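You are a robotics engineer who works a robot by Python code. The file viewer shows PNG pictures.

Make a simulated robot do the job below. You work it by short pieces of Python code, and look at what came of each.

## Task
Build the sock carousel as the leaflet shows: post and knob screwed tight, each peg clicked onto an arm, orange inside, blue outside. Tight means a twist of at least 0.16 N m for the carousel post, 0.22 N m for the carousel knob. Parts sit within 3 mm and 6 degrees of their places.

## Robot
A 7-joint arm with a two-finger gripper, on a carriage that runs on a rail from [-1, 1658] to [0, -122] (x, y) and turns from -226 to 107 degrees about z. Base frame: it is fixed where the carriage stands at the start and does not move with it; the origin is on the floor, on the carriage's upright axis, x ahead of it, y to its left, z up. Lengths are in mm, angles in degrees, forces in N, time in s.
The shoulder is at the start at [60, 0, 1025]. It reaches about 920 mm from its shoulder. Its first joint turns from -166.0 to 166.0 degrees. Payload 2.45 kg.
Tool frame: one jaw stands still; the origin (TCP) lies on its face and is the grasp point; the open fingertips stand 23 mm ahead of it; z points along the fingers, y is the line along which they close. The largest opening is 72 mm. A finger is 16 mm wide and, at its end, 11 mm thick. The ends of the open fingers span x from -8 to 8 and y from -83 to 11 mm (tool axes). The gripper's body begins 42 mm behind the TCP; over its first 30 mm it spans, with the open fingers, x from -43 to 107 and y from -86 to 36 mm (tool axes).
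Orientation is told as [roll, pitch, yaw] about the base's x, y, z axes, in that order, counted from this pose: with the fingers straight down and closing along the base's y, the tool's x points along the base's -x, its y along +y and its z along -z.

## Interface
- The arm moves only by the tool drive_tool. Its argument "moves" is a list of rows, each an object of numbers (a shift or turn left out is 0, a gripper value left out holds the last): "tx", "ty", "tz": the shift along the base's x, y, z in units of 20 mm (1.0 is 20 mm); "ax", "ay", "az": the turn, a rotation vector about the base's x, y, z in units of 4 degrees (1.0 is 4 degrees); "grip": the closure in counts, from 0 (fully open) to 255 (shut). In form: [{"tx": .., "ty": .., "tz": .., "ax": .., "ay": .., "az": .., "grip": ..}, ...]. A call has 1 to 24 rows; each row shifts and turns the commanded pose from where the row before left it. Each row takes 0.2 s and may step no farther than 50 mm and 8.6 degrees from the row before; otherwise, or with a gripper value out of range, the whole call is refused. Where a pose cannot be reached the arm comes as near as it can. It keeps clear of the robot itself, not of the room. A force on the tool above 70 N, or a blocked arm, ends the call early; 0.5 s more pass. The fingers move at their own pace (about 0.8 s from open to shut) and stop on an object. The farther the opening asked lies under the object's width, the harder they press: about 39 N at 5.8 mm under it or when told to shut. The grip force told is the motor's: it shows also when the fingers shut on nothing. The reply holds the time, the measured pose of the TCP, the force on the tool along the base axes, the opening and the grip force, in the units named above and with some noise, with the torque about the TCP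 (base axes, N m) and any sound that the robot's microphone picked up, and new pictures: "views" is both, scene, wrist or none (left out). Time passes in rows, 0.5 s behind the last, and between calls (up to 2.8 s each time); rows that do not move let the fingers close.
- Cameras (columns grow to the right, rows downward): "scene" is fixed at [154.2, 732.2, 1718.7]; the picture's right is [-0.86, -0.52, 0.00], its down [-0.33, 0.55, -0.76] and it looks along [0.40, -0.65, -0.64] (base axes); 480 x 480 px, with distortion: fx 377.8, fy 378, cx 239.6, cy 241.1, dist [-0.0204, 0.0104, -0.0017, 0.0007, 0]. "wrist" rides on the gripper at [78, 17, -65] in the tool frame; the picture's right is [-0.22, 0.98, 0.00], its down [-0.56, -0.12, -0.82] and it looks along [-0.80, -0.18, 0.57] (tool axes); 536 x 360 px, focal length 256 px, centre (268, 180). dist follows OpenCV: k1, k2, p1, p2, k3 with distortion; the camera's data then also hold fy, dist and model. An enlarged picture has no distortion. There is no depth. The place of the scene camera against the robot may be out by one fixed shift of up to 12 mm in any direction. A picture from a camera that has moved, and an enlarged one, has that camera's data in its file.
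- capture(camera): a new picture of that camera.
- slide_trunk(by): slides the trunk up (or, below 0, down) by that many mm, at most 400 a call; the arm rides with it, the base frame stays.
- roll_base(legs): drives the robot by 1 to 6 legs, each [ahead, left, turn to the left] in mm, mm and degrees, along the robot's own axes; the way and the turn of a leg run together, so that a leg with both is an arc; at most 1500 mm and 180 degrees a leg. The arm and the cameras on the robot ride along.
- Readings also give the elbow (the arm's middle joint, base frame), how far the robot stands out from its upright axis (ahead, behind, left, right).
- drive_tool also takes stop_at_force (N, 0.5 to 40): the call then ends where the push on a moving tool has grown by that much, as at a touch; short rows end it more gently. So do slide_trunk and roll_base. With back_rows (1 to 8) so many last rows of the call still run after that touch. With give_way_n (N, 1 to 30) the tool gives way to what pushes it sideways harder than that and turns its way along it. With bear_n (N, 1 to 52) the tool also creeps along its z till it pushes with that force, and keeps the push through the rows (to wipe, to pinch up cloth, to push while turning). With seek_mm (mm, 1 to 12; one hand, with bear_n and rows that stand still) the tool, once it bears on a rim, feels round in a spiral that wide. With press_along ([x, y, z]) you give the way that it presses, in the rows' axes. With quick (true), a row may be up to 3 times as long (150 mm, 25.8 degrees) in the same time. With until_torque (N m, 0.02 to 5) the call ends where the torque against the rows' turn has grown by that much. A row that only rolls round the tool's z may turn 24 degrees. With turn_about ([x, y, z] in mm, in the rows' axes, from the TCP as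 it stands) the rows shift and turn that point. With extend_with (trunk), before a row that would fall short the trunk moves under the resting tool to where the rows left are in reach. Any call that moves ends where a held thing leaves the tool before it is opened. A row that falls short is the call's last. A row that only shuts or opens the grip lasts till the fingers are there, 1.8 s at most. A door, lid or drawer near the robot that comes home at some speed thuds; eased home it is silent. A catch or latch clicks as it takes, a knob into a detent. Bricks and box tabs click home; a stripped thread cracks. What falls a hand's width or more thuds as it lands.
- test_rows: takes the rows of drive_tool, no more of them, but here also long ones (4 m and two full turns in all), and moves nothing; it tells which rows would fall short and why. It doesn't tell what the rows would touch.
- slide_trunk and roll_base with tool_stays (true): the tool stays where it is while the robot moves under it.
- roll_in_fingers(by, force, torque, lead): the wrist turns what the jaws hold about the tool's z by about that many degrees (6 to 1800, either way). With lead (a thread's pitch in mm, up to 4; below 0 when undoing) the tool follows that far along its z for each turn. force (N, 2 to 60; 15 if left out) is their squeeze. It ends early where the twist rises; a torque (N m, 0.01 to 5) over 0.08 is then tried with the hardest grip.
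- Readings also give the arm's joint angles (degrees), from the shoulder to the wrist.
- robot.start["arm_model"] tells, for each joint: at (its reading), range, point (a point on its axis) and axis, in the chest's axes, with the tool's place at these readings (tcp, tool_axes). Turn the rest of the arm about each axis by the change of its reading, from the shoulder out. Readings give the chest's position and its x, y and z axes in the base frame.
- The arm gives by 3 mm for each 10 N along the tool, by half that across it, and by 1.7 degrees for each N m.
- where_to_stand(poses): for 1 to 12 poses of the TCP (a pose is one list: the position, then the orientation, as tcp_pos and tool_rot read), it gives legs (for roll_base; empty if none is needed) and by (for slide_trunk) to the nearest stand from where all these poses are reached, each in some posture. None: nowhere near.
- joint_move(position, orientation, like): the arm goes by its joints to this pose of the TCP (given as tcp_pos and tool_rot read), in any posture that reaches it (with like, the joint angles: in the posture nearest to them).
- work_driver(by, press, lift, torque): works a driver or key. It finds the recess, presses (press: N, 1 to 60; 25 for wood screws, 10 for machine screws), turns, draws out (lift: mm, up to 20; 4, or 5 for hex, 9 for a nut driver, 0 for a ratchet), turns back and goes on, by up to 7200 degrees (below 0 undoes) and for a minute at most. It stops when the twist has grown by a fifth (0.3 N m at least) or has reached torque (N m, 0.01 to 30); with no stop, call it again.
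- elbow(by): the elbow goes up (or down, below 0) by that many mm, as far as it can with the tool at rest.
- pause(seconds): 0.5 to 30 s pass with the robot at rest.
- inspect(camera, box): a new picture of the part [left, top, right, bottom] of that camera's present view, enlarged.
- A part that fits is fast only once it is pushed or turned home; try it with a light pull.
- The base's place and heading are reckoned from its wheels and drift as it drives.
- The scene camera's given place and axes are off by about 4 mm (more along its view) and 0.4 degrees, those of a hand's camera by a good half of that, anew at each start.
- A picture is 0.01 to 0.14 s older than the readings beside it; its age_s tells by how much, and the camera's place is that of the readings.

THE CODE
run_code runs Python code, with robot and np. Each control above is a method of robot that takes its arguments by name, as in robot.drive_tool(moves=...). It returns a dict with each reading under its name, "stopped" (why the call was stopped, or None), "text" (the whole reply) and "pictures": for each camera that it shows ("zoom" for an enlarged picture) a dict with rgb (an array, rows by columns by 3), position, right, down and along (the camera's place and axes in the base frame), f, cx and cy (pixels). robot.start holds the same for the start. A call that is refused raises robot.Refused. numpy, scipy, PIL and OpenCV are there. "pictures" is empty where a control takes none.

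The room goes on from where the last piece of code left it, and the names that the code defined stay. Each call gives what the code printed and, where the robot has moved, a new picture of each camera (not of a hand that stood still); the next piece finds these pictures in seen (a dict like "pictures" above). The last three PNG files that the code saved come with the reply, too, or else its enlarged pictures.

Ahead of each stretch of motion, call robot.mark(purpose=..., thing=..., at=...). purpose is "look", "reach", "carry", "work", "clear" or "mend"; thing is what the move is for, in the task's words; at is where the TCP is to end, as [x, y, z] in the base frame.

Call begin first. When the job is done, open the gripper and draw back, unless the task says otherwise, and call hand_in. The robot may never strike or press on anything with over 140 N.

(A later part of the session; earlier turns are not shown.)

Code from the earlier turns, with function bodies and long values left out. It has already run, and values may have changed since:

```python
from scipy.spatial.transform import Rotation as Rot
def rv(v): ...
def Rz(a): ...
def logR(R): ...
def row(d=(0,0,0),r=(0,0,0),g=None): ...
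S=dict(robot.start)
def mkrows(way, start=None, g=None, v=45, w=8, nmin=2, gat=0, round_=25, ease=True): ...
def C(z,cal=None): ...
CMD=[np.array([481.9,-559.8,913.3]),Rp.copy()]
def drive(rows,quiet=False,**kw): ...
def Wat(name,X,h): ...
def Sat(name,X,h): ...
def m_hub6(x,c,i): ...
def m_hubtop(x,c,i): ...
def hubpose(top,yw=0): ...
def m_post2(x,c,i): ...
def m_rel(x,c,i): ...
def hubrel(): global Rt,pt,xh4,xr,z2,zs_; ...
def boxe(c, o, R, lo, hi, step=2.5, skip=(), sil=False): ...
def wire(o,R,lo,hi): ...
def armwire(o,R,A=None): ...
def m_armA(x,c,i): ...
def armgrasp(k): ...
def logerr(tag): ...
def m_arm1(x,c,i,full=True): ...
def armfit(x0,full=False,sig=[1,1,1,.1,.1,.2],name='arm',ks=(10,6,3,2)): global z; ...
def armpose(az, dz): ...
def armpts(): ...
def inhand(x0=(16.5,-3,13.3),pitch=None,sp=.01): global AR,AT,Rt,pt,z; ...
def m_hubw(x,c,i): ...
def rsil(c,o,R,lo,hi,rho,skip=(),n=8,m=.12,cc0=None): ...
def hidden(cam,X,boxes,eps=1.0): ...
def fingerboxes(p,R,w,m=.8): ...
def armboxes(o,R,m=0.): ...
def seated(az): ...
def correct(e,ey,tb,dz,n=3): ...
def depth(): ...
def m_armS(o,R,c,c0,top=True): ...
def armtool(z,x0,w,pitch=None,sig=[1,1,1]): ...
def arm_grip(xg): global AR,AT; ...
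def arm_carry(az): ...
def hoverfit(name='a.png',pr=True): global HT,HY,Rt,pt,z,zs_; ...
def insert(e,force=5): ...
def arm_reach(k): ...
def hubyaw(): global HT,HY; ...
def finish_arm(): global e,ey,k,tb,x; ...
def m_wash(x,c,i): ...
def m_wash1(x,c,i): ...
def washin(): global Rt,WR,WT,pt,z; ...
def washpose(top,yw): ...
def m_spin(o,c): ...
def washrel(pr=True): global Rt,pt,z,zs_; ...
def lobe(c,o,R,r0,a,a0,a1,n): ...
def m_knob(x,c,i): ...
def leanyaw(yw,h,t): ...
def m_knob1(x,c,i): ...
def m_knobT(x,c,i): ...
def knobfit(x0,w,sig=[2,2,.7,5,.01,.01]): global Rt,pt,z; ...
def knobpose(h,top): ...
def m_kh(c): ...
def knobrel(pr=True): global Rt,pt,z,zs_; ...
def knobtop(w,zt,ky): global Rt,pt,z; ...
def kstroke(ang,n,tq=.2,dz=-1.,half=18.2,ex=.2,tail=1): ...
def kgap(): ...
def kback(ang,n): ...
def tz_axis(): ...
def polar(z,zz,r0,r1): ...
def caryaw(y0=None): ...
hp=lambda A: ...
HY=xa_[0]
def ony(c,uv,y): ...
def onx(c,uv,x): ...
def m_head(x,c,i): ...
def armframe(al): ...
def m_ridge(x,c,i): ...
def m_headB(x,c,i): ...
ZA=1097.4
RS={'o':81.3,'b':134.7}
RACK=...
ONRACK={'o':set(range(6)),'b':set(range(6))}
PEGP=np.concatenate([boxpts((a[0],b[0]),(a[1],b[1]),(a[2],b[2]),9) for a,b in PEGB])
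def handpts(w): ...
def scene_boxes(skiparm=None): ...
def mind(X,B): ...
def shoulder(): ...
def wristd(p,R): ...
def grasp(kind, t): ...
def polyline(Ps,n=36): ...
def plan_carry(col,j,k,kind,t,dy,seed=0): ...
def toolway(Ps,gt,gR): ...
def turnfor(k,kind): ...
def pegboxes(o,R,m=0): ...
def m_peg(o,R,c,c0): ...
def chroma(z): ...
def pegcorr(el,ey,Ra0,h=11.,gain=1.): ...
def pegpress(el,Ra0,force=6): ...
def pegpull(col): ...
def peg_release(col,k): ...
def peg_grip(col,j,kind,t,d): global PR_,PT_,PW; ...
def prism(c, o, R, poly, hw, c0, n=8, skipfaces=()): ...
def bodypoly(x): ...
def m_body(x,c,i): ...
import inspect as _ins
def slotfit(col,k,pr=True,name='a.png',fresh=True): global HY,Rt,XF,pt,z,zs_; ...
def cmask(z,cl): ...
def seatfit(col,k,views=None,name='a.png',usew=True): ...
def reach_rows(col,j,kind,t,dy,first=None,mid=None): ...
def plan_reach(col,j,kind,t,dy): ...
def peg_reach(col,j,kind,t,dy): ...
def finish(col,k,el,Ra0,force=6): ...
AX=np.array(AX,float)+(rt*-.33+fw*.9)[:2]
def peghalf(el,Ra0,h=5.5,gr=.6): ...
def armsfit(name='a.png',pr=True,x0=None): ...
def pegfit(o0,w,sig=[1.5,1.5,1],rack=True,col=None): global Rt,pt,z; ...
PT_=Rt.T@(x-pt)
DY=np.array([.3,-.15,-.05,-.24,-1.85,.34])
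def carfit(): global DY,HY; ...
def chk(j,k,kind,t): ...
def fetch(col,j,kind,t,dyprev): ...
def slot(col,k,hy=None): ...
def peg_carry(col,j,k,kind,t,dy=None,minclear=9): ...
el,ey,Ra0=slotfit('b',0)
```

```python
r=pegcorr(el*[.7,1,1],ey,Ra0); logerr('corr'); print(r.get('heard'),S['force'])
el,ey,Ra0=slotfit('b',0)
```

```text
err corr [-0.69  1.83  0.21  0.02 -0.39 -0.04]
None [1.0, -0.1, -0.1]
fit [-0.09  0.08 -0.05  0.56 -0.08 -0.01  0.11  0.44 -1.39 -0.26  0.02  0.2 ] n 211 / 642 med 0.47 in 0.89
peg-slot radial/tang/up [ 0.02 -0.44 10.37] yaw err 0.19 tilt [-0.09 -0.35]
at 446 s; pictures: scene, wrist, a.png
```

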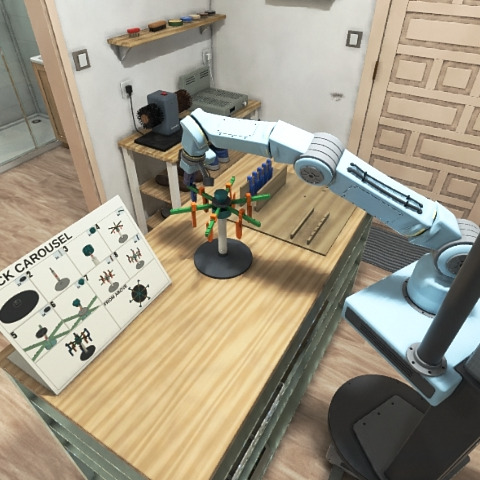

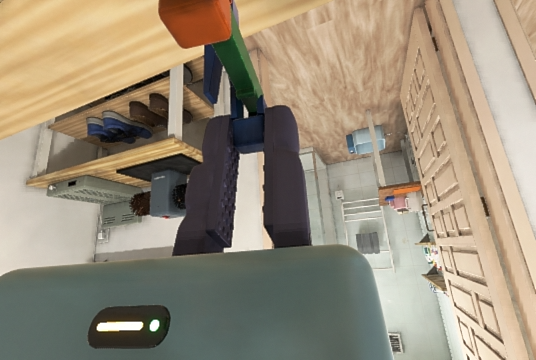

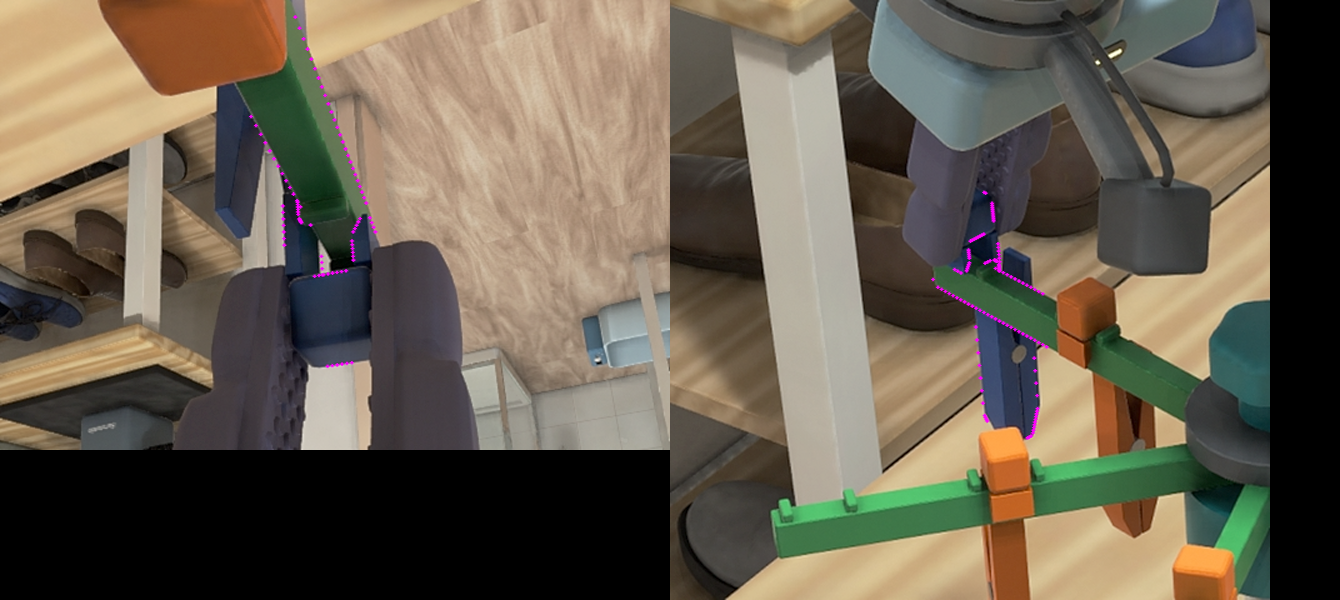

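```python
finish('b',0,el*[.3,.6,1],Ra0)
```

```text
t 448.7 p [790.6, -42.5, 1120.5] rot [0.1, -19.6, -11.1] F [-0.5, 0.7, 0.6] T [0.04, 0.05, -0.01] w 13.5 38.5 q [-46, 58, -25, 41, -5, 76, -8] joints allow a turn about the tool's z of: [200.0, -180.0] | heard: snap | stopped in row 10: the force on the tool changed by as much as was asked; the commanded pose now lies on the row's line, as far along as the tool got
left 1.22 heard snap
fit [-0.05  0.06 -0.09  0.38  0.06  0.12  0.15 -0.7  -0.66 -0.43  0.21  0.17] n 160 / 642 med 0.43 in 0.97
peg-slot radial/tang/up [-0.94  0.58  0.99] yaw err 0.4 tilt [-0.05 -0.09]
t 450.0 p [790.6, -42.5, 1120.5] rot [0.1, -19.6, -11.1] F [-1.7, 1.9, 0.1] T [0.06, 0.07, -0.02] w 13.5 38.8 q [-46, 58, -25, 41, -5, 76, -8] joints allow a turn about the tool's z of: [200.0, -180.0] | stopped in row 4: the force on the tool changed by as much as was asked; the commanded pose now lies on the row's line, as far along as the tool got
holds True
b 0 peg on arm: radial -0.38 up 0.30 tang 0.07 swing 0.09 tilt 0.30 arm [ 0.05  0.78 -0.04 -0.14]
at 452 s; pictures: scene, wrist, a.png, b.png
```

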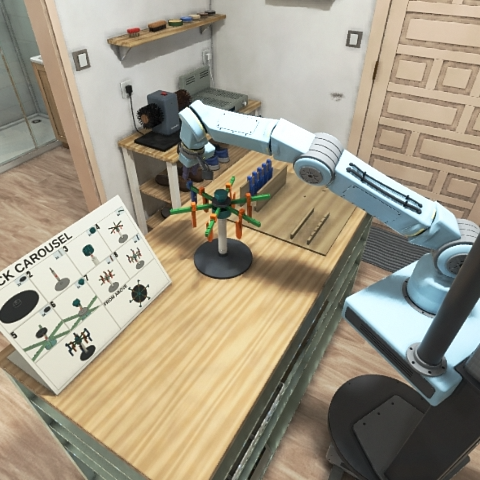

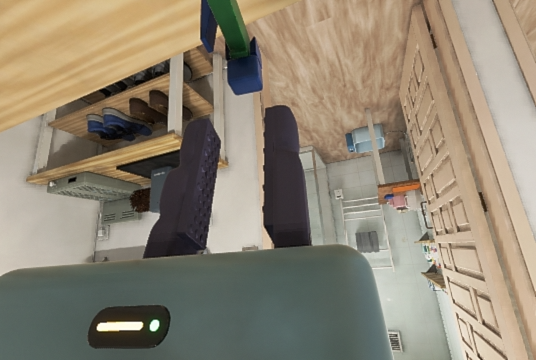

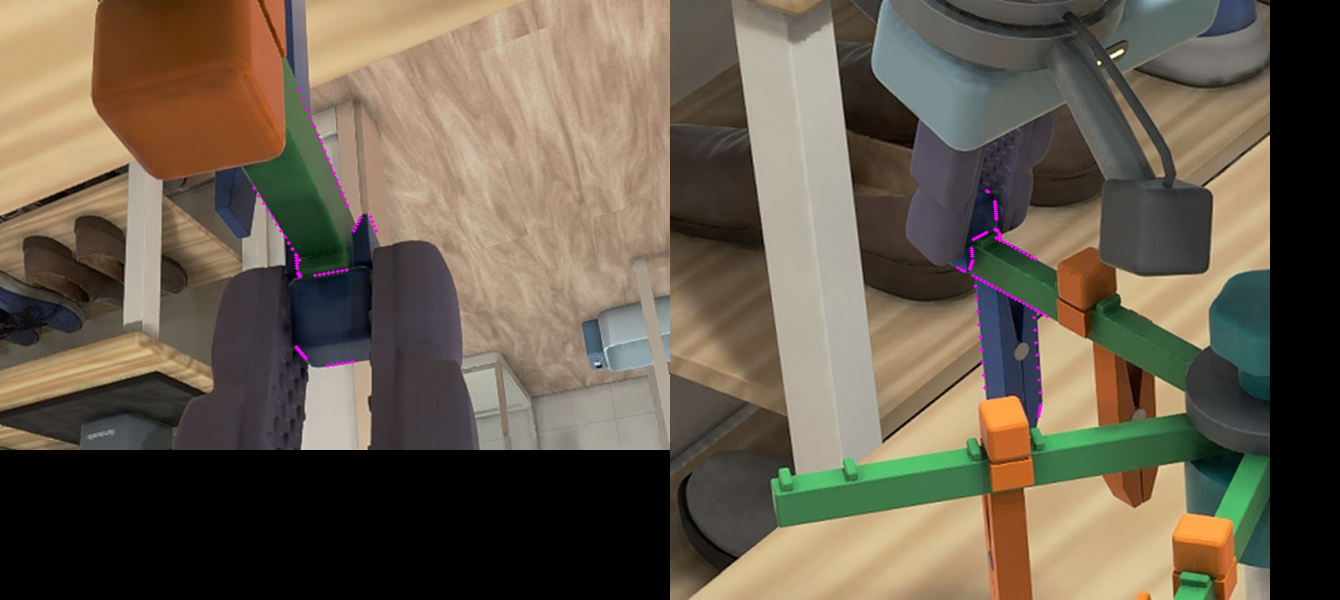

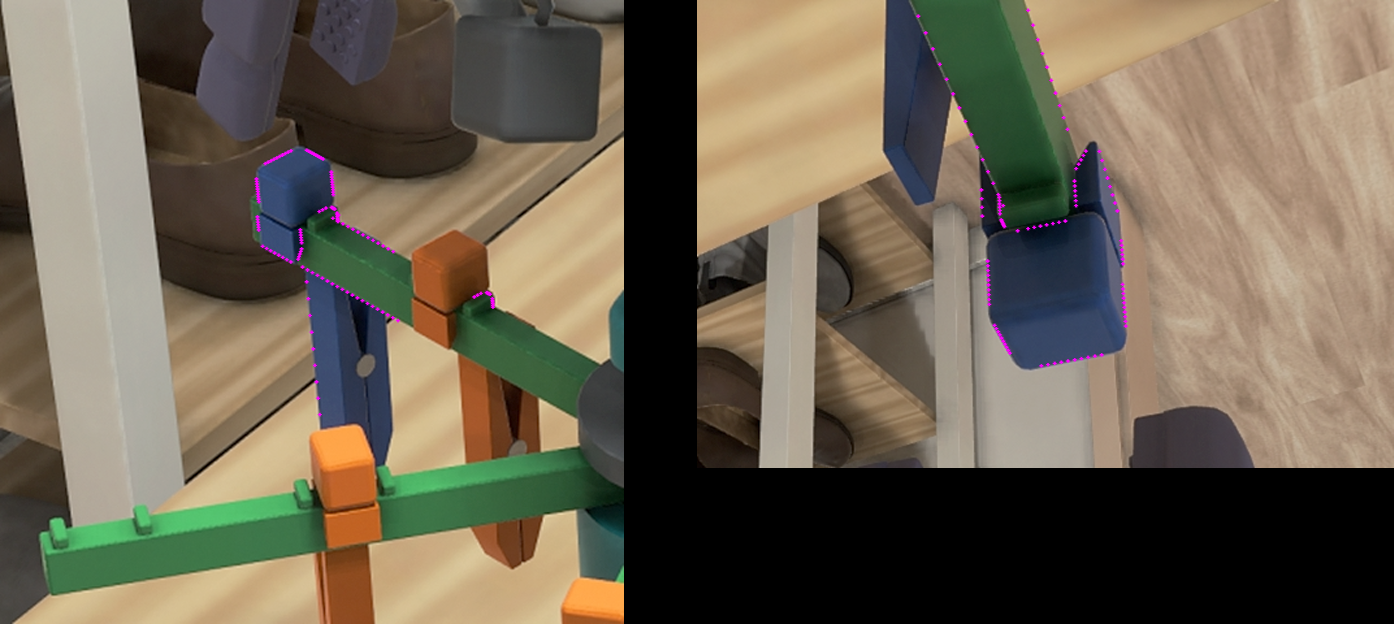

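```python
GAP=5
exec(_ins.getsource(plan_reach).replace("gR[:,1]*5","gR[:,1]*GAP")); exec(_ins.getsource(peg_reach).replace("gR[:,1]*5","gR[:,1]*GAP").replace("wd<731","wd<731.5"))
GAP=4
fetch('b',1,'across',22,turnfor(0,'across')); GAP=5
```

```text
return vias [788, -73, 1163, 771, -217, 1111, 27, 119]
rows 17 clear 22 wrist 730
t 455.2 p [766.8, -349.7, 993.2] rot [-0.3, -21.8, -89.7] F [-0.3, -0.1, 0.0] T [0.03, 0.0, 0.02] w 24.6 0.1 q [-25, 77, -42, 25, -7, 92, 46] joints allow a turn about the tool's z of: [130.0, -220.0]
   err down [-0.03 -2.29 -2.23  0.17  0.22  0.19]
fit [ 755.98 -355.18  973.84] n 59 / 93 med 0.66 in 0.83
peg offset from ideal grasp [-3.09  2.01  2.37]
t 456.9 p [763.0, -348.8, 995.8] rot [-0.3, -21.7, -90.3] F [-1.2, 0.0, -0.2] T [0.0, 0.01, -0.01] w 13.7 38.4 q [-26, 76, -42, 28, -7, 90, 46] mean force: [-1.16, 0.31, 0.06] | joints allow a turn about the tool's z of: [130.0, -230.0]
fit [ 756.05 -355.92  974.17] n 39 / 93 med 0.39 in 0.77
peg in tool [ 1.38 -6.5  22.44] ideal [ 2.36 -7.3  22.34]
arm yaw [-11.43 -11.93 -11.86 -12.03 -13.46 -12.31] tangential at r=81 [ 0.63  0.06  0.14 -0.06 -1.7  -0.37]
at 457 s; pictures: scene, wrist, c.png, d.png
```

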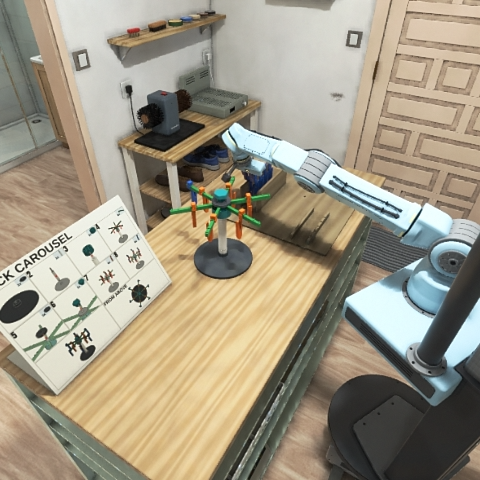

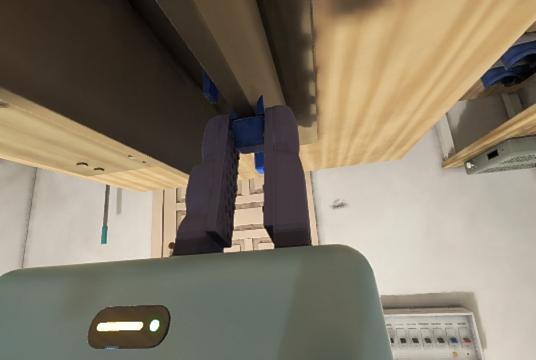

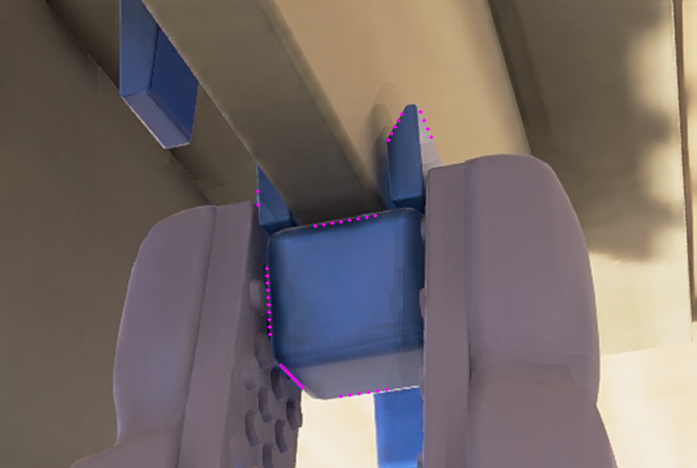

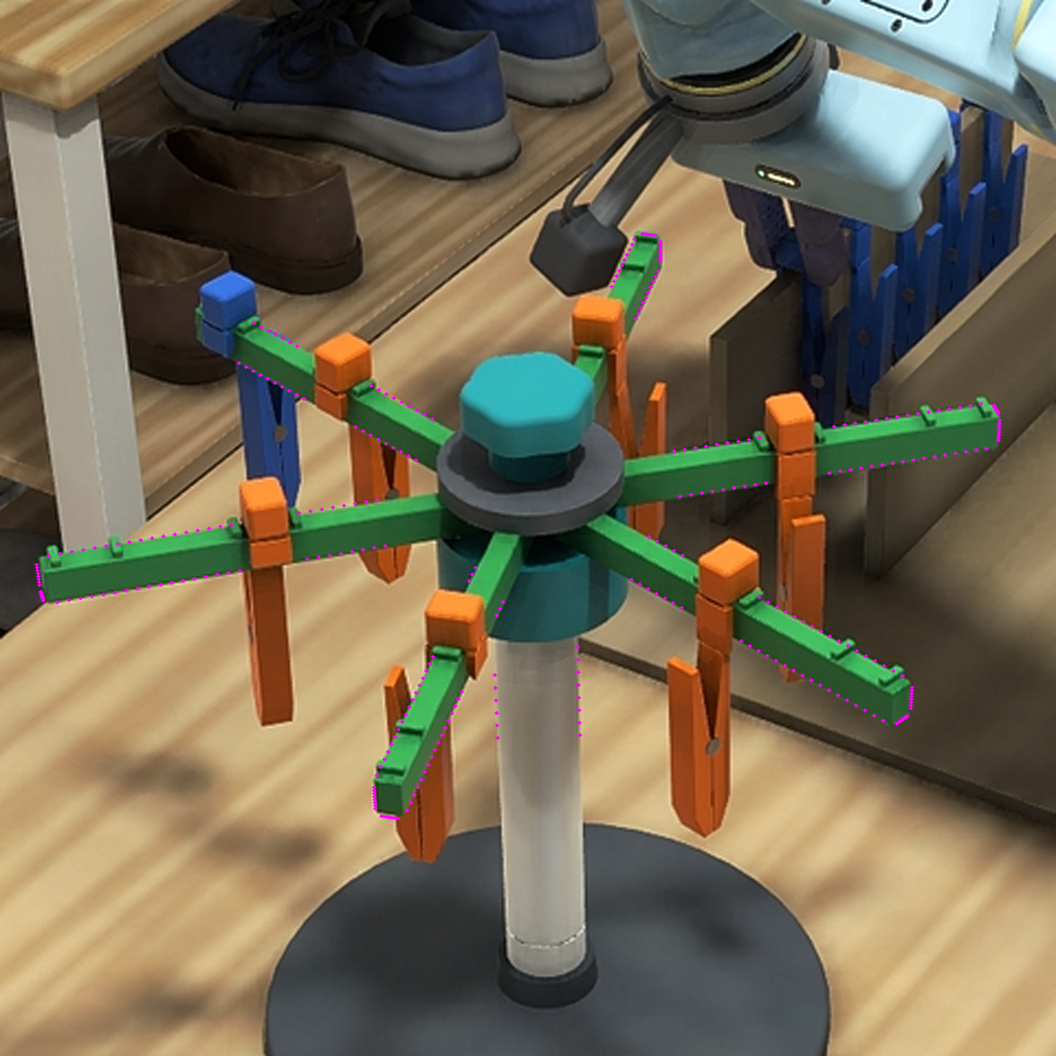

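```python
peg_carry('b',1,1,'across',22); el,ey,Ra0=slotfit('b',1)
```

```text
b 1 -> 1 across 22 turn 138 len 495 clear 18 wrist 717 vias [727, -200, 1187, 753, -20, 1211, 757, 4, 1197]
rows 21 clear [5, 18, 42, 58, 80, 63, 29, 22, 44, 18, 21, 31, 25, 17, 2] wrist 722
t 461.2 p [746.5, 71.7, 1134.0] rot [0.1, -21.9, 47.7] F [0.7, 0.3, -0.2] T [-0.04, -0.02, -0.01] w 13.7 38.7 q [-43, 52, -2, 49, -4, 72, -59] joints allow a turn about the tool's z of: [260.0, -130.0]
   err hover [ 1.81 -1.02  0.08  0.16  0.07 -0.31]
fit [-0.45  0.07 -0.01 -0.16 -0.08  0.15  0.05  0.03 -1.17  0.48 -0.39 -0.09] n 262 / 629 med 0.53 in 0.88
peg-slot radial/tang/up [ 0.13 -4.29 14.55] yaw err -0.12 tilt [ 0.24 -0.46]
at 461 s; pictures: scene, wrist, a.png
```

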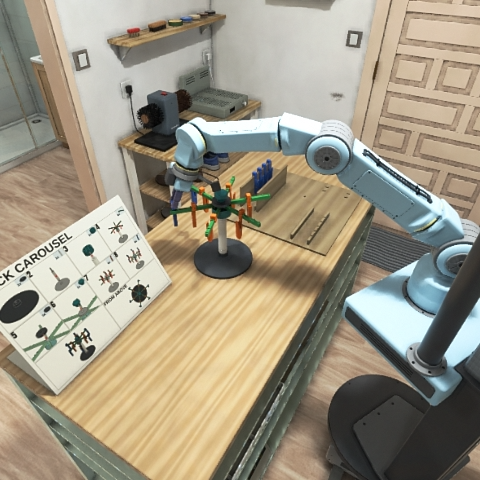

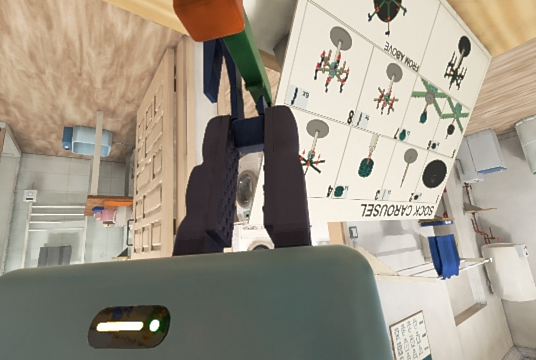

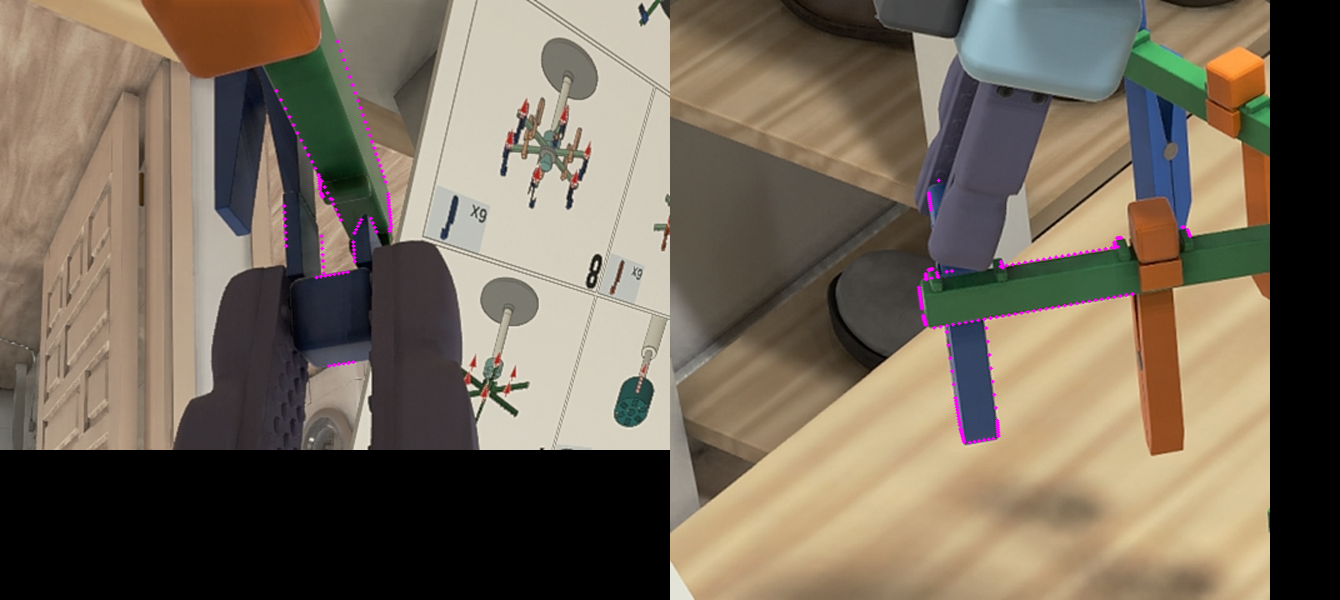

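```python
r=pegcorr(el*[.7,.8,1],ey,Ra0,h=11.5); logerr('corr'); print(r.get('heard'),S['force'])
el,ey,Ra0=slotfit('b',1)
```

```text
err corr [ 0.55 -0.12 -0.25  0.18  0.04 -0.3 ]
None [-0.1, 0.8, -0.3]
fit [-0.36  0.1  -0.   -0.15 -0.06 -0.    0.03  0.5  -1.51  0.16 -0.36 -0.1 ] n 241 / 629 med 0.6 in 0.85
peg-slot radial/tang/up [-0.17 -0.39 10.85] yaw err -0.11 tilt [ 0.25 -0.47]
at 462 s; pictures: scene, wrist, a.png
```

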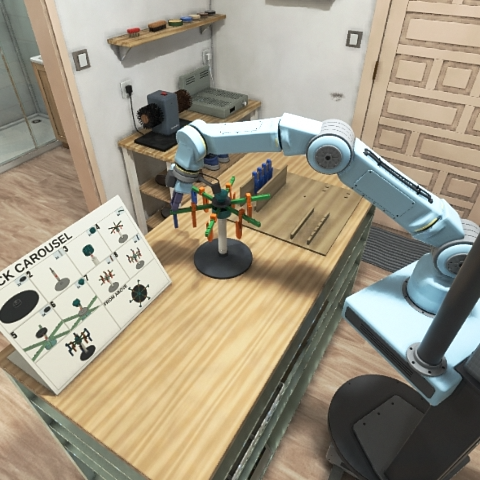

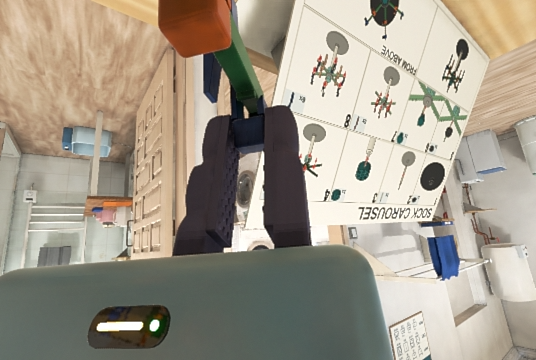

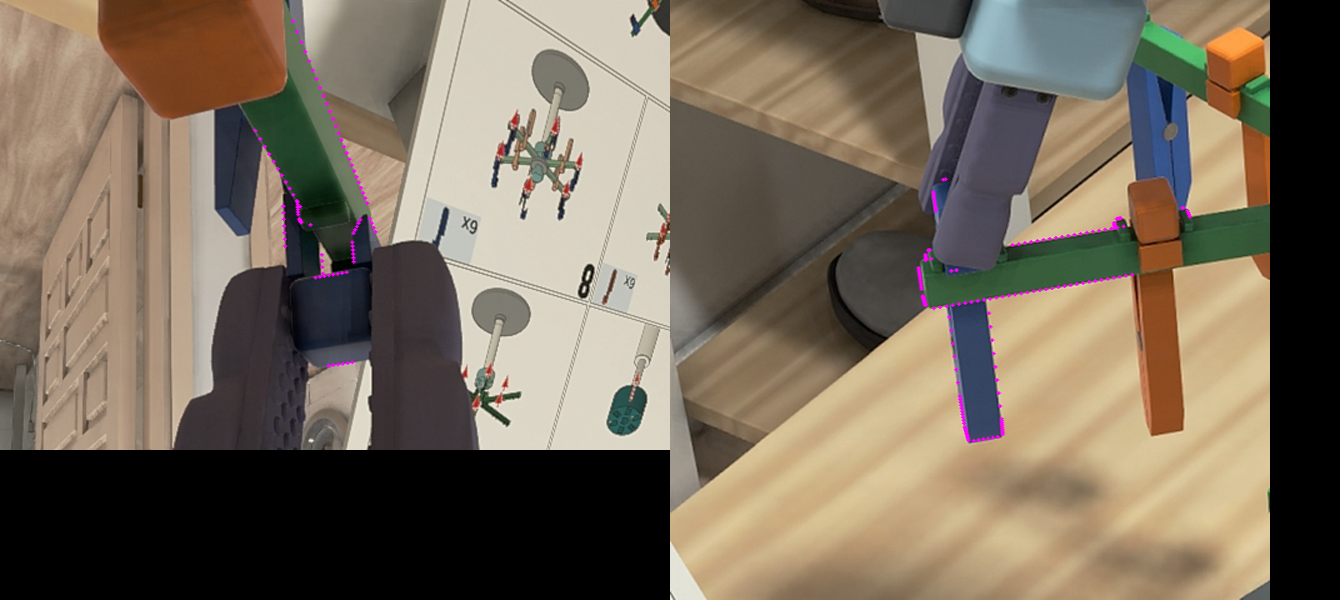

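```python
finish('b',1,el*[.3,.6,1],Ra0)
```

```text
t 464.8 p [742.1, 74.4, 1117.8] rot [0.0, -21.9, 47.7] F [0.7, 2.5, 1.8] T [-0.05, 0.05, -0.08] w 13.7 38.3 q [-44, 52, -2, 52, -4, 69, -58] joints allow a turn about the tool's z of: [260.0, -130.0] | heard: snap | stopped in row 10: the force on the tool changed by as much as was asked; the commanded pose now lies on the row's line, as far along as the tool got
left -0.41 heard snap
fit [-0.27  0.12 -0.24  0.15 -0.09 -0.01 -0.09 -0.13 -0.27  1.27 -0.31  0.1 ] n 201 / 629 med 0.76 in 0.77
peg-slot radial/tang/up [-0.88  0.18  1.08] yaw err -0.48 tilt [-0.06 -0.42]
t 466.4 p [741.8, 73.5, 1120.0] rot [0.0, -21.9, 47.5] F [-0.3, 0.6, 0.6] T [0.03, 0.01, -0.11] w 13.7 39.0 q [-44, 52, -2, 52, -4, 69, -58] joints allow a turn about the tool's z of: [260.0, -130.0] | stopped in row 4: the force on the tool changed by as much as was asked; the commanded pose now lies on the row's line, as far along as the tool got
holds True
b 1 peg on arm: radial 0.28 up 0.44 tang 0.04 swing 0.18 tilt 0.13 arm [-0.86 -0.98  0.1  -0.54]
at 468 s; pictures: scene, wrist, a.png, b.png
```

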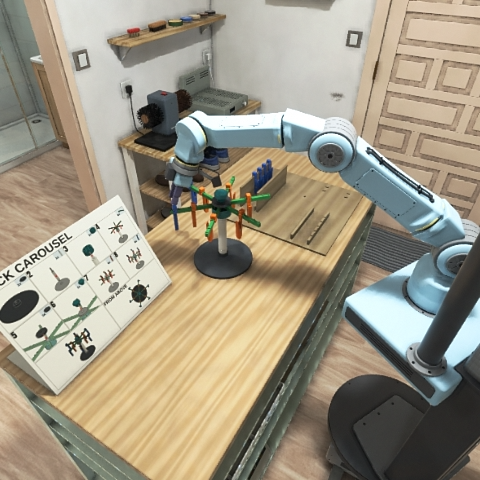

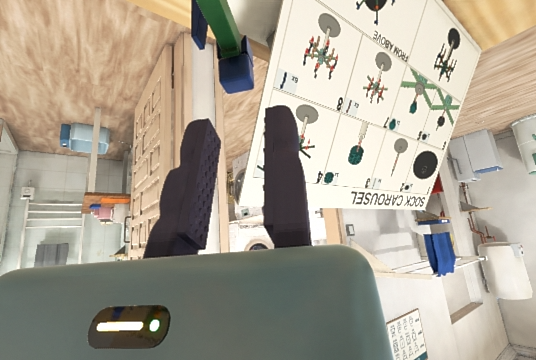

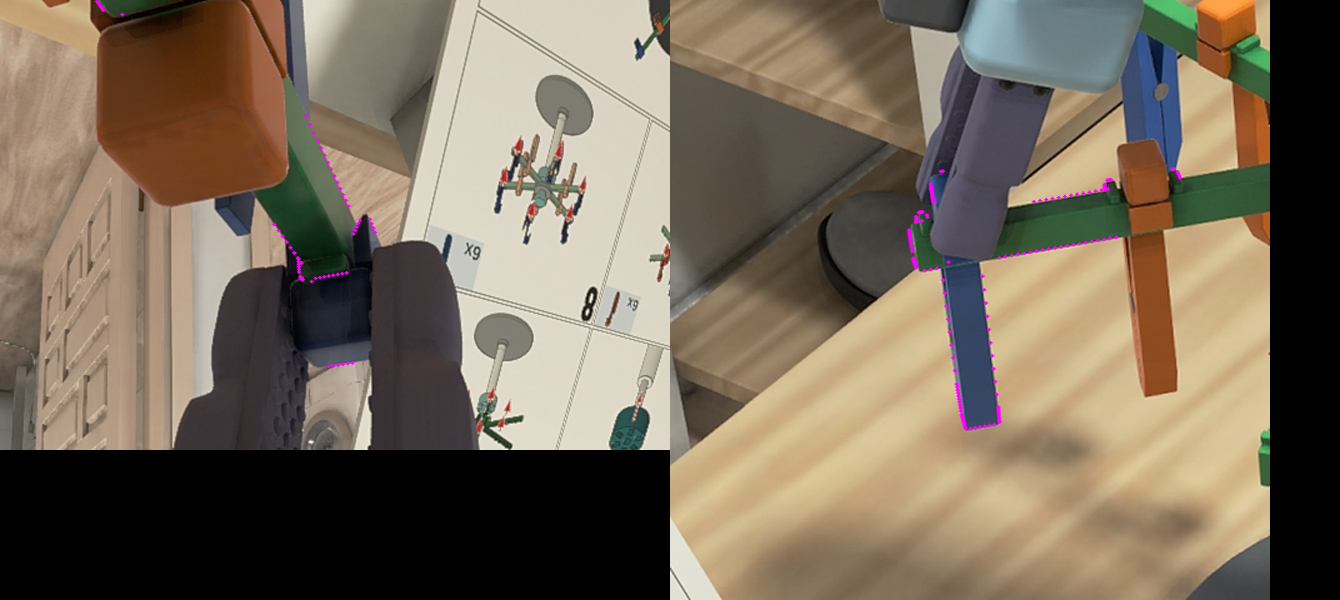

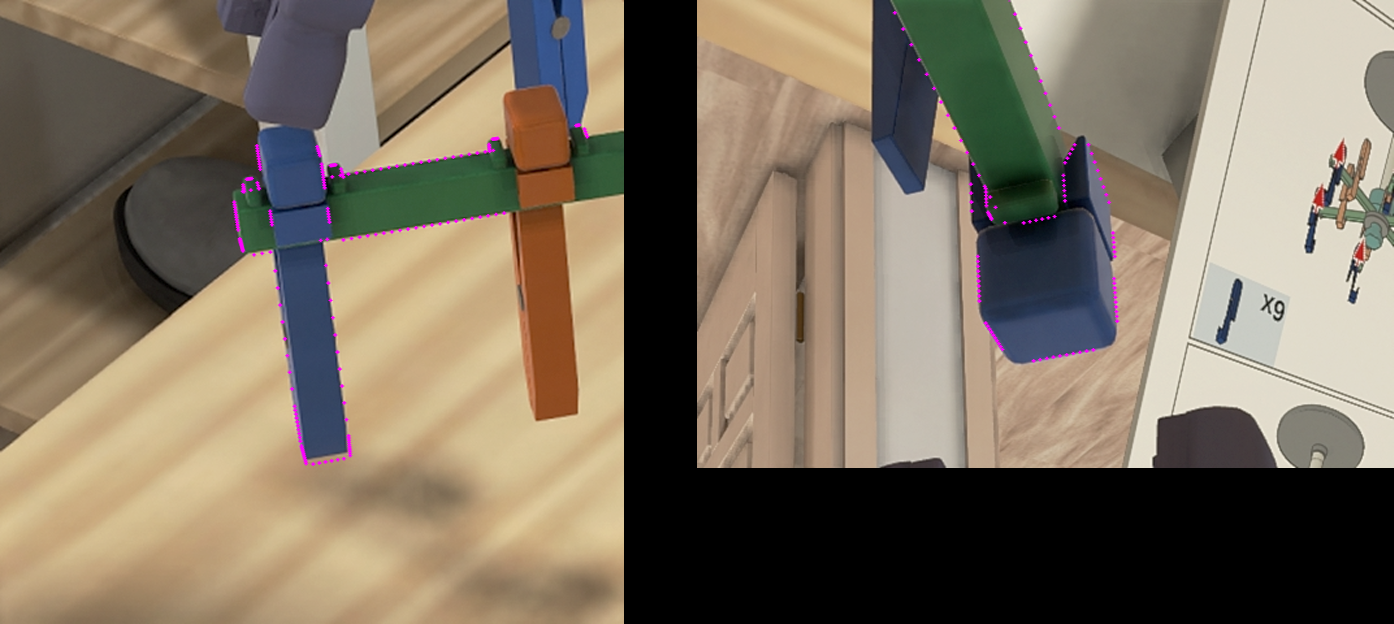

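```python
for a in [(2,2,'low',10),(2,2,'low',12),(2,2,'low',14),(3,3,'low',15),(3,3,'low',18),(4,4,'low',20),(4,4,'low',23),(4,4,'top',20),(5,5,'low',25),(5,5,'top',25)]: chk(*a)
for kind in ('low','top'):
    gt,gR,w=grasp(kind,14); print(kind,gt,gR.round(2),w)
print(CMD[0],S['joint angles'] if 'joint angles' in S else [k for k in S])
```

```text
2 -> 2 low 10 turn -162 pick wrist 710 713 clear 5.7 | seat wrist 684 hover 691 clear 28.1 own arm 1.2
2 -> 2 low 12 turn -162 pick wrist 703 707 clear 5.8 | seat wrist 690 hover 698 clear 28.2 own arm 1.5
2 -> 2 low 14 turn -162 pick wrist 697 700 clear 5.7 | seat wrist 696 hover 704 clear 28.2 own arm 1.7
3 -> 3 low 15 turn -102 pick wrist 707 710 clear 5.7 | seat wrist 567 hover 576 clear 28.3 own arm 1.9
3 -> 3 low 18 turn -102 pick wrist 698 701 clear 5.6 | seat wrist 572 hover 581 clear 28.4 own arm 2.3
4 -> 4 low 20 turn -42 pick wrist 707 710 clear 5.6 | seat wrist 511 hover 521 clear 29.1 own arm 2.5
4 -> 4 low 23 turn -42 pick wrist 698 701 clear 5.5 | seat wrist 504 hover 514 clear 29.2 own arm 2.9
4 -> 4 top 20 turn -42 pick wrist 717 720 clear 5.6 | seat wrist 503 hover 513 clear 21.0 own arm 2.5
5 -> 5 low 25 turn 18 pick wrist 710 712 clear 5.4 | seat wrist 596 hover 604 clear 28.8 own arm 3.2
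5 -> 5 top 25 turn 18 pick wrist 720 723 clear 5.4 | seat wrist 600 hover 608 clear 21.2 own arm 3.2
low [-5.56  5.8  28.55] [[-0.97  0.    0.24]
 [ 0.    1.    0.  ]
 [-0.24  0.   -0.97]] 12.0
top [-5.56 -5.8  28.55] [[ 0.97 -0.    0.24]
 [-0.   -1.    0.  ]
 [ 0.24 -0.   -0.97]] 12.0
[ 739.5    76.11 1151.39] [-43.9, 50.8, -2.1, 48.3, -5.8, 74.4, -58.6]
at 468 s; pictures: none, as the robot has not moved
```

```python
dyp=turnfor(1,'across')-90; print(dyp)
d=peg_reach('b',2,'low',12,dyp); gR=grasp('low',12)[1]; print('in tool',gR.T@d)
```

```text
48.019518717879805
return vias [738, -35, 1157, 740, -171, 1132, 7, 65]
rows 18 clear 22 wrist 707
t 471.9 p [749.7, -380.4, 1002.6] rot [-0.2, -11.7, 0.3] F [-0.1, -0.2, 0.1] T [-0.01, -0.01, 0.0] w 22.4 0.0 q [-13, 64, -14, 45, -1, 72, -48] joints allow a turn about the tool's z of: [240.0, -140.0]
   err down [-0.55  0.53  0.5  -0.12  0.35  0.25]
fit [ 756.2  -392.42  973.35] n 50 / 72 med 0.26 in 1.0
peg offset from ideal grasp [ 1.65 -5.05 -0.85]
in tool [-1.43 -5.05  1.18]
at 472 s; pictures: scene, wrist, c.png
```

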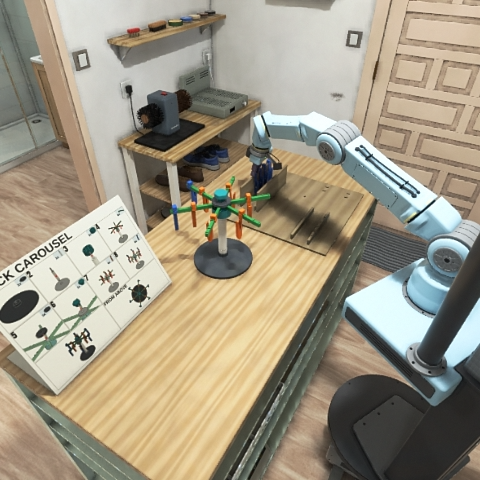

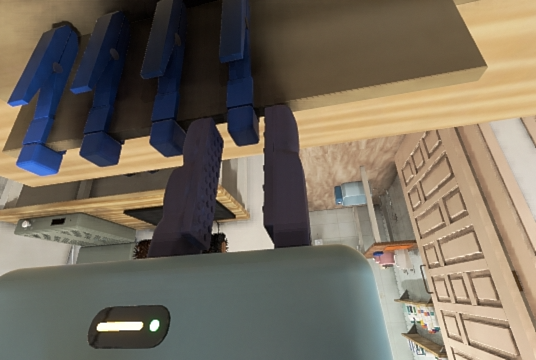

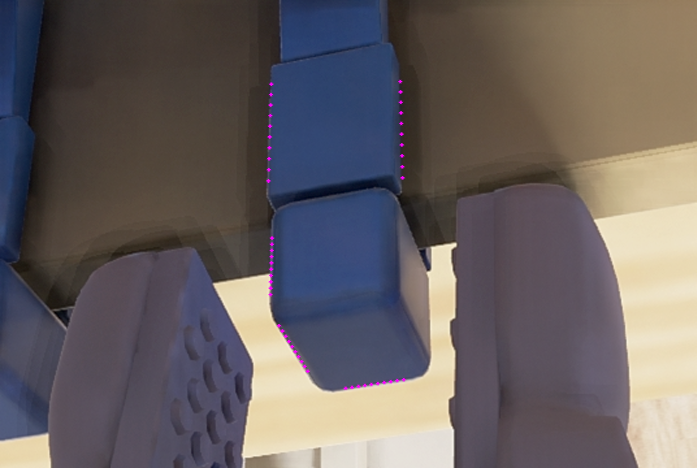

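```python
peg_grip('b',2,'low',12,d); carfit(); print(PR_)
```

```text
t 473.1 p [751.3, -385.5, 1002.3] rot [-0.2, -11.7, 0.3] F [0.4, 0.8, 0.1] T [-0.01, 0.02, -0.02] w 10.9 39.0 q [-13, 65, -14, 43, -2, 73, -48] mean force: [0.17, -0.04, 0.35] | joints allow a turn about the tool's z of: [240.0, -140.0]
fit [ 755.42 -390.75  974.48] n 41 / 72 med 0.51 in 0.78
peg in tool [ 1.52 -4.99 28.48] ideal [ 1.24 -5.8  28.83]
arm yaw [-11.34 -12.52 -11.99 -12.19 -13.54 -12.15] tangential at r=81 [ 0.96 -0.4   0.21 -0.03 -1.58  0.03]
[[-0.98 -0.   -0.2 ]
 [-0.    1.   -0.  ]
 [ 0.2  -0.   -0.98]]
at 473 s; pictures: scene, wrist, c.png, d.png
```

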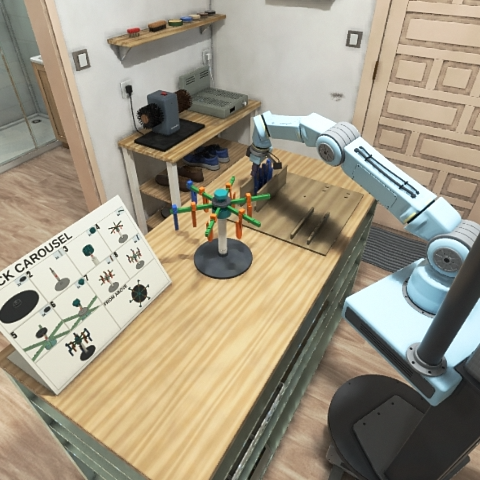

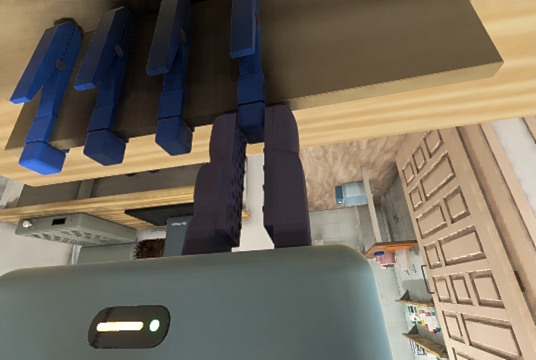

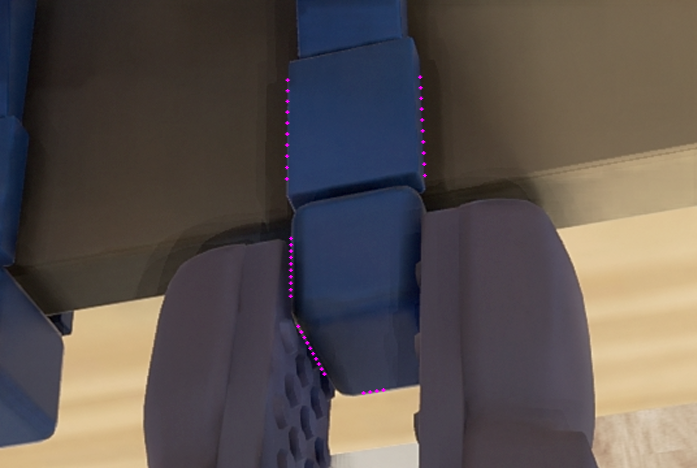

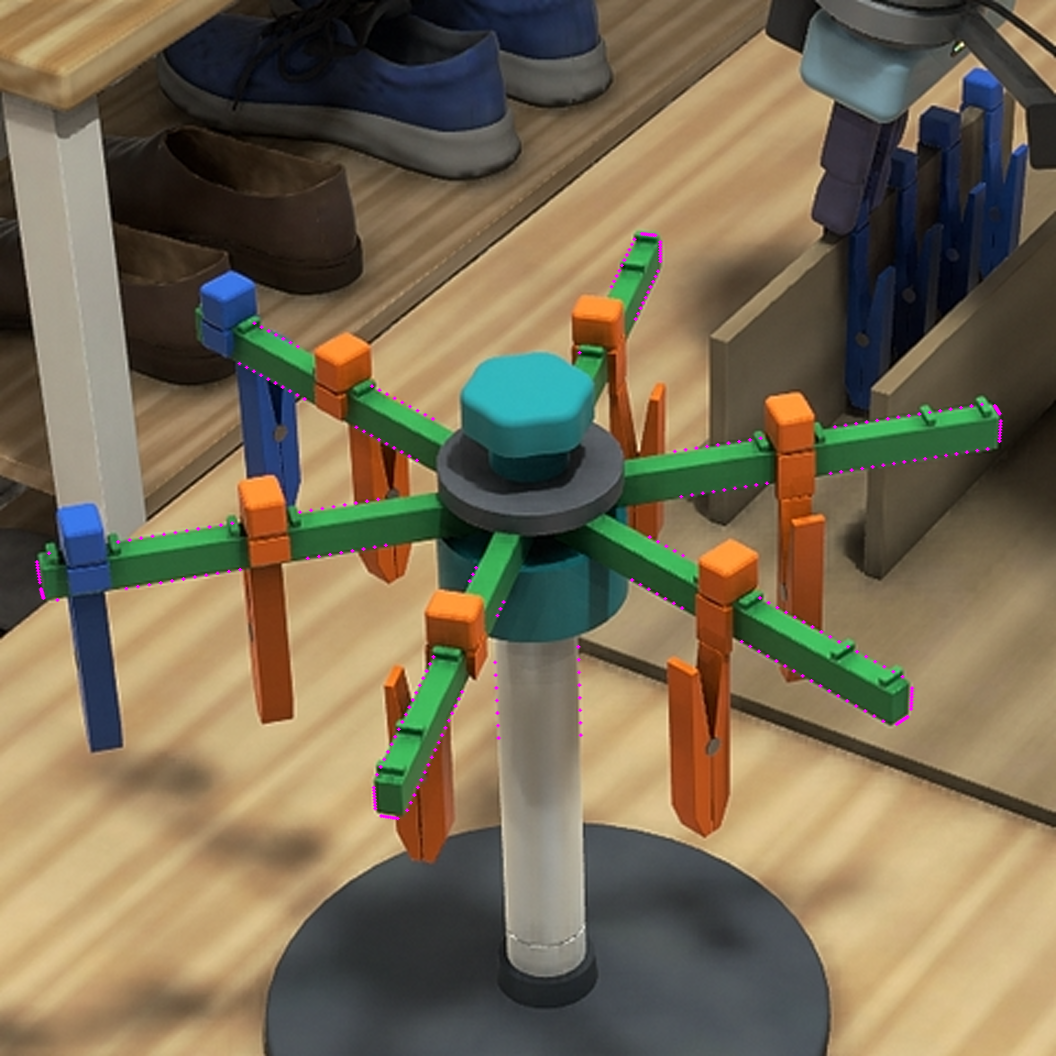

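```python
cs=C(dict(robot.start['pictures']['scene'],cam='s'))
def bp(u,v,zp):
    d=cs['along']+cs['right']*(u-239.6)/377.8+cs['down']*(v-241.1)/378; return cs['position']+d*(zp-cs['position'][2])/d[2]
print('base front',bp(222,278,880),'bottom right',bp(172,277,880),'bottom left',bp(52,393,880))
for zt in (1050,1080,1110,1140): print(zt,bp(118,196,zt),bp(0,262,zt))
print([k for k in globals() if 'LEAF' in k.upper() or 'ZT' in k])
```

```text
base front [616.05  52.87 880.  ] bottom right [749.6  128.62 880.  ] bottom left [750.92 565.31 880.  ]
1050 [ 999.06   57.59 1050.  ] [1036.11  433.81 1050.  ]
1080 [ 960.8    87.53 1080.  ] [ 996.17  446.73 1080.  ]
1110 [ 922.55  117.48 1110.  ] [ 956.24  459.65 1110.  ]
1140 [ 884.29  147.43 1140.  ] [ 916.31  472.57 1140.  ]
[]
at 473 s; pictures: none, as the robot has not moved
```

```python
peg_carry('b',2,2,'low',12); print('elbow',S['elbow']); el,ey,Ra0=slotfit('b',2)
```

```text
b 2 -> 2 low 12 turn -162 len 620 clear 0 wrist 730 vias [599, -297, 1146, 679, 54, 1112, 639, 105, 1137]
rows 24 clear [5, 18, 30, 43, 60, 83, 109, 116, 81, 57, 24, 11, 0, 0, 17, 17, 17, 2] wrist 725
Traceback (most recent call last):
  File "code169", line 1, in <module>
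    peg_carry('b',2,2,'low',12); print('elbow',S['elbow']); el,ey,Ra0=slotfit('b',2)
    ~~~~~~~~~^^^^^^^^^^^^^^^^^^
  File "code158", line 13, in peg_carry
    assert min(cl[3:-2])>=minclear and wd<730
           ^^^^^^^^^^^^^^^^^^^^^^^^^^^^^^^^^^
AssertionError
at 473 s; pictures: none, as the robot has not moved
```

```python
def plan_carry(col,j,k,kind,t,dy,seed=0,inits=None):
    gt,gR,w=grasp(kind,t); o0=RACK[col][j]; o1,R1=slot(col,k); u=R1[:,0]; rad=-R1[:,1]
    A=[np.r_[o0,0],np.r_[o0+[0,0,22],0],np.r_[o0+[-12,0,45],0],np.r_[o0+[-22,0,100],0]]
    E=[np.r_[o1-u*14+[0,0,29],dy],np.r_[o1-u*6+[0,0,21],dy]]
    ONRACK[col].discard(j); B=scene_boxes(); ONRACK[col].add(j); X0=np.r_[PEGP,handpts(w)@gR.T+gt]; sh=shoulder(); wv=gt-gR[:,2]*181.6
    def path(x): return A+[np.r_[v[:3],dy*np.clip(v[3]/150,0,1)] for v in x.reshape(-1,4)]+E
    def ev(x,step=14):
        Ps=np.array(path(x))[3:-1]; dP=np.diff(Ps,axis=0); ln=np.linalg.norm(dP[:,:3],axis=1)
        Q=np.concatenate([Ps[i]+dP[i]*np.linspace(0,1,max(3,int(ln[i]/step)),endpoint=False)[:,None] for i in range(len(dP))]+[Ps[-1:]])
        Rs=Rot.from_euler('z',Q[:,3:],degrees=True).as_matrix(); X=(np.einsum('nij,mj->nmi',Rs,X0)+Q[:,None,:3])
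        D=np.min([np.linalg.norm(np.maximum(0,np.maximum(np.array(lo)-(X-o)@R,(X-o)@R-np.array(hi))),axis=2).min(1) for o,R,lo,hi in B],0)
        W=np.linalg.norm(Rs@wv+Q[:,:3]-sh,axis=1); return D,W,np.hypot(ln,dP[:,3]*1.5).sum(),Q
    def cost(x):
        D,W,L,Q=ev(x); need=np.minimum(20,13+.2*np.linalg.norm(Q[:,:3]-Q[-1,:3],axis=1))
        return L+20*np.maximum(0,need-D).sum()+12*np.maximum(0,W-720).sum()
    c=np.array([AX[0],AX[1],0]); al=HY+60*k; P=lambda a,r,z,f:np.r_[c+Rz(a)@[r,0,0]+[0,0,z],f*150]; best=None; rng=np.random.default_rng(seed)
    if inits is None:
        inits={2:[[P(235,185,1125,.3),P(170,185,1125,.65),P(115,172,1126,.95),P(100,168,1126,1)],[P(255,170,1200,.3),P(175,125,1205,.65),P(122,165,1135,.9),P(101,168,1126,1)]],
               3:[[P(235,185,1125,.5),P(190,180,1125,.85),P(168,172,1126,1),P(160,165,1126,1)]],
               4:[[P(255,230,1120,.6),P(230,175,1126,1),P(220,166,1126,1)]],
               5:[[P(280,250,1115,.7),P(279,175,1126,1)]]}[k]
    for x in inits:
        x=np.array(x).ravel(); f=cost(x); sg=10
        for it in range(220):
            y=x+rng.normal(0,sg,len(x))*(rng.random(len(x))<.25); fy=cost(y)
            if fy<f: x,f=y,fy
            sg=max(2.5,sg*.993)
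        print('  cost',round(f))
        if best is None or f<best[0]: best=(f,x)
    D,W,L,Q=ev(best[1],6); print(col,j,'->',k,kind,t,'turn',round(dy),'len',round(L),'clear',round(D.min()),'wrist',round(W.max()),'vias',best[1].reshape(-1,4).round().astype(int).tolist())
    return path(best[1])
def carry_rows(col,j,k,kind,t,dy=None):
    dy=turnfor(k,kind) if dy is None else dy; ONRACK[col].add(j); Ps=plan_carry(col,j,k,kind,t,dy); ONRACK[col].discard(j)
    gR=PR_.T; gt=-gR@PT_; o1,R1=slot(col,k); u=R1[:,0]
    way=toolway(Ps,gt,gR); F=np.array(S.get('mean force',[0,0,0])); ease=np.r_[F[:2]*.15,0]
    p0=CMD[0]+ease; sh=p0-way[0][0]; rows=[row(ease+[0,0,2.5]),row([0,0,6])]; st=[p0+[0,0,8.5],CMD[1]]
    way=[(p+sh*(1 if i==0 else .5 if i==1 else 0),R) for i,(p,R) in enumerate(way[1:])]
    big=abs(dy)>100
    # the last stretch, round the arm's tip, goes in shorter rows
    n=next(i for i,(p,R) in enumerate(way) if np.linalg.norm(p-way[-1][0])<75); n=max(n,3)
    ra,pa=mkrows(way[:n+1],start=st,round_=12,w=15 if big else 8.3,v=48); rb,pb=mkrows(way[n+1:],start=pa[-1],round_=6,w=6,v=19,ease=False)
    rows+=ra+rb+[row(u*2.2+[0,0,-3.6]),row(u*1.2+[0,0,-2.2]),row(u*.6+[0,0,-1.2]),row()]; ps=pa+pb
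    HP=np.r_[PEGP@PR_.T+PT_,handpts(PW)]; B=scene_boxes()
    cl=[round(min(mind(HP@b[1].T+b[0],B),mind(HP@(rv(logR(b[1]@a[1].T)/2)@a[1]).T+(a[0]+b[0])/2,B))) for a,b in zip([st]+ps[:-1],ps)]
    wd=max(wristd(p,R) for p,R in ps); print('rows',len(rows),'clear',cl,'wrist',round(wd)); print([int(20*np.linalg.norm([r_.get(a,0) for a in ('tx','ty','tz')])) for r_ in rows])
    return rows,big,(o1+Rz(dy)@gt).tolist(),min(cl[3:-2]),wd
rows,big,at_,cl,wd=carry_rows('b',2,2,'low',12)
```

```text
cost 922
  cost 877
b 2 -> 2 low 12 turn -162 len 752 clear 10 wrist 720 vias [[609, -179, 1206, 47], [560, 5, 1210, 99], [576, 119, 1158, 132], [618, 154, 1135, 201]]
rows 29 clear [2, 12, 25, 43, 65, 89, 87, 62, 33, 22, 21, 21, 19, 38, 21, 20, 20, 21, 25, 26, 15, 12, 2] wrist 717
[2, 6, 25, 45, 42, 46, 46, 46, 46, 46, 44, 46, 46, 46, 44, 46, 36, 18, 15, 15, 15, 11, 17, 17, 14, 4, 2, 1, 0]
at 473 s; pictures: none, as the robot has not moved
```

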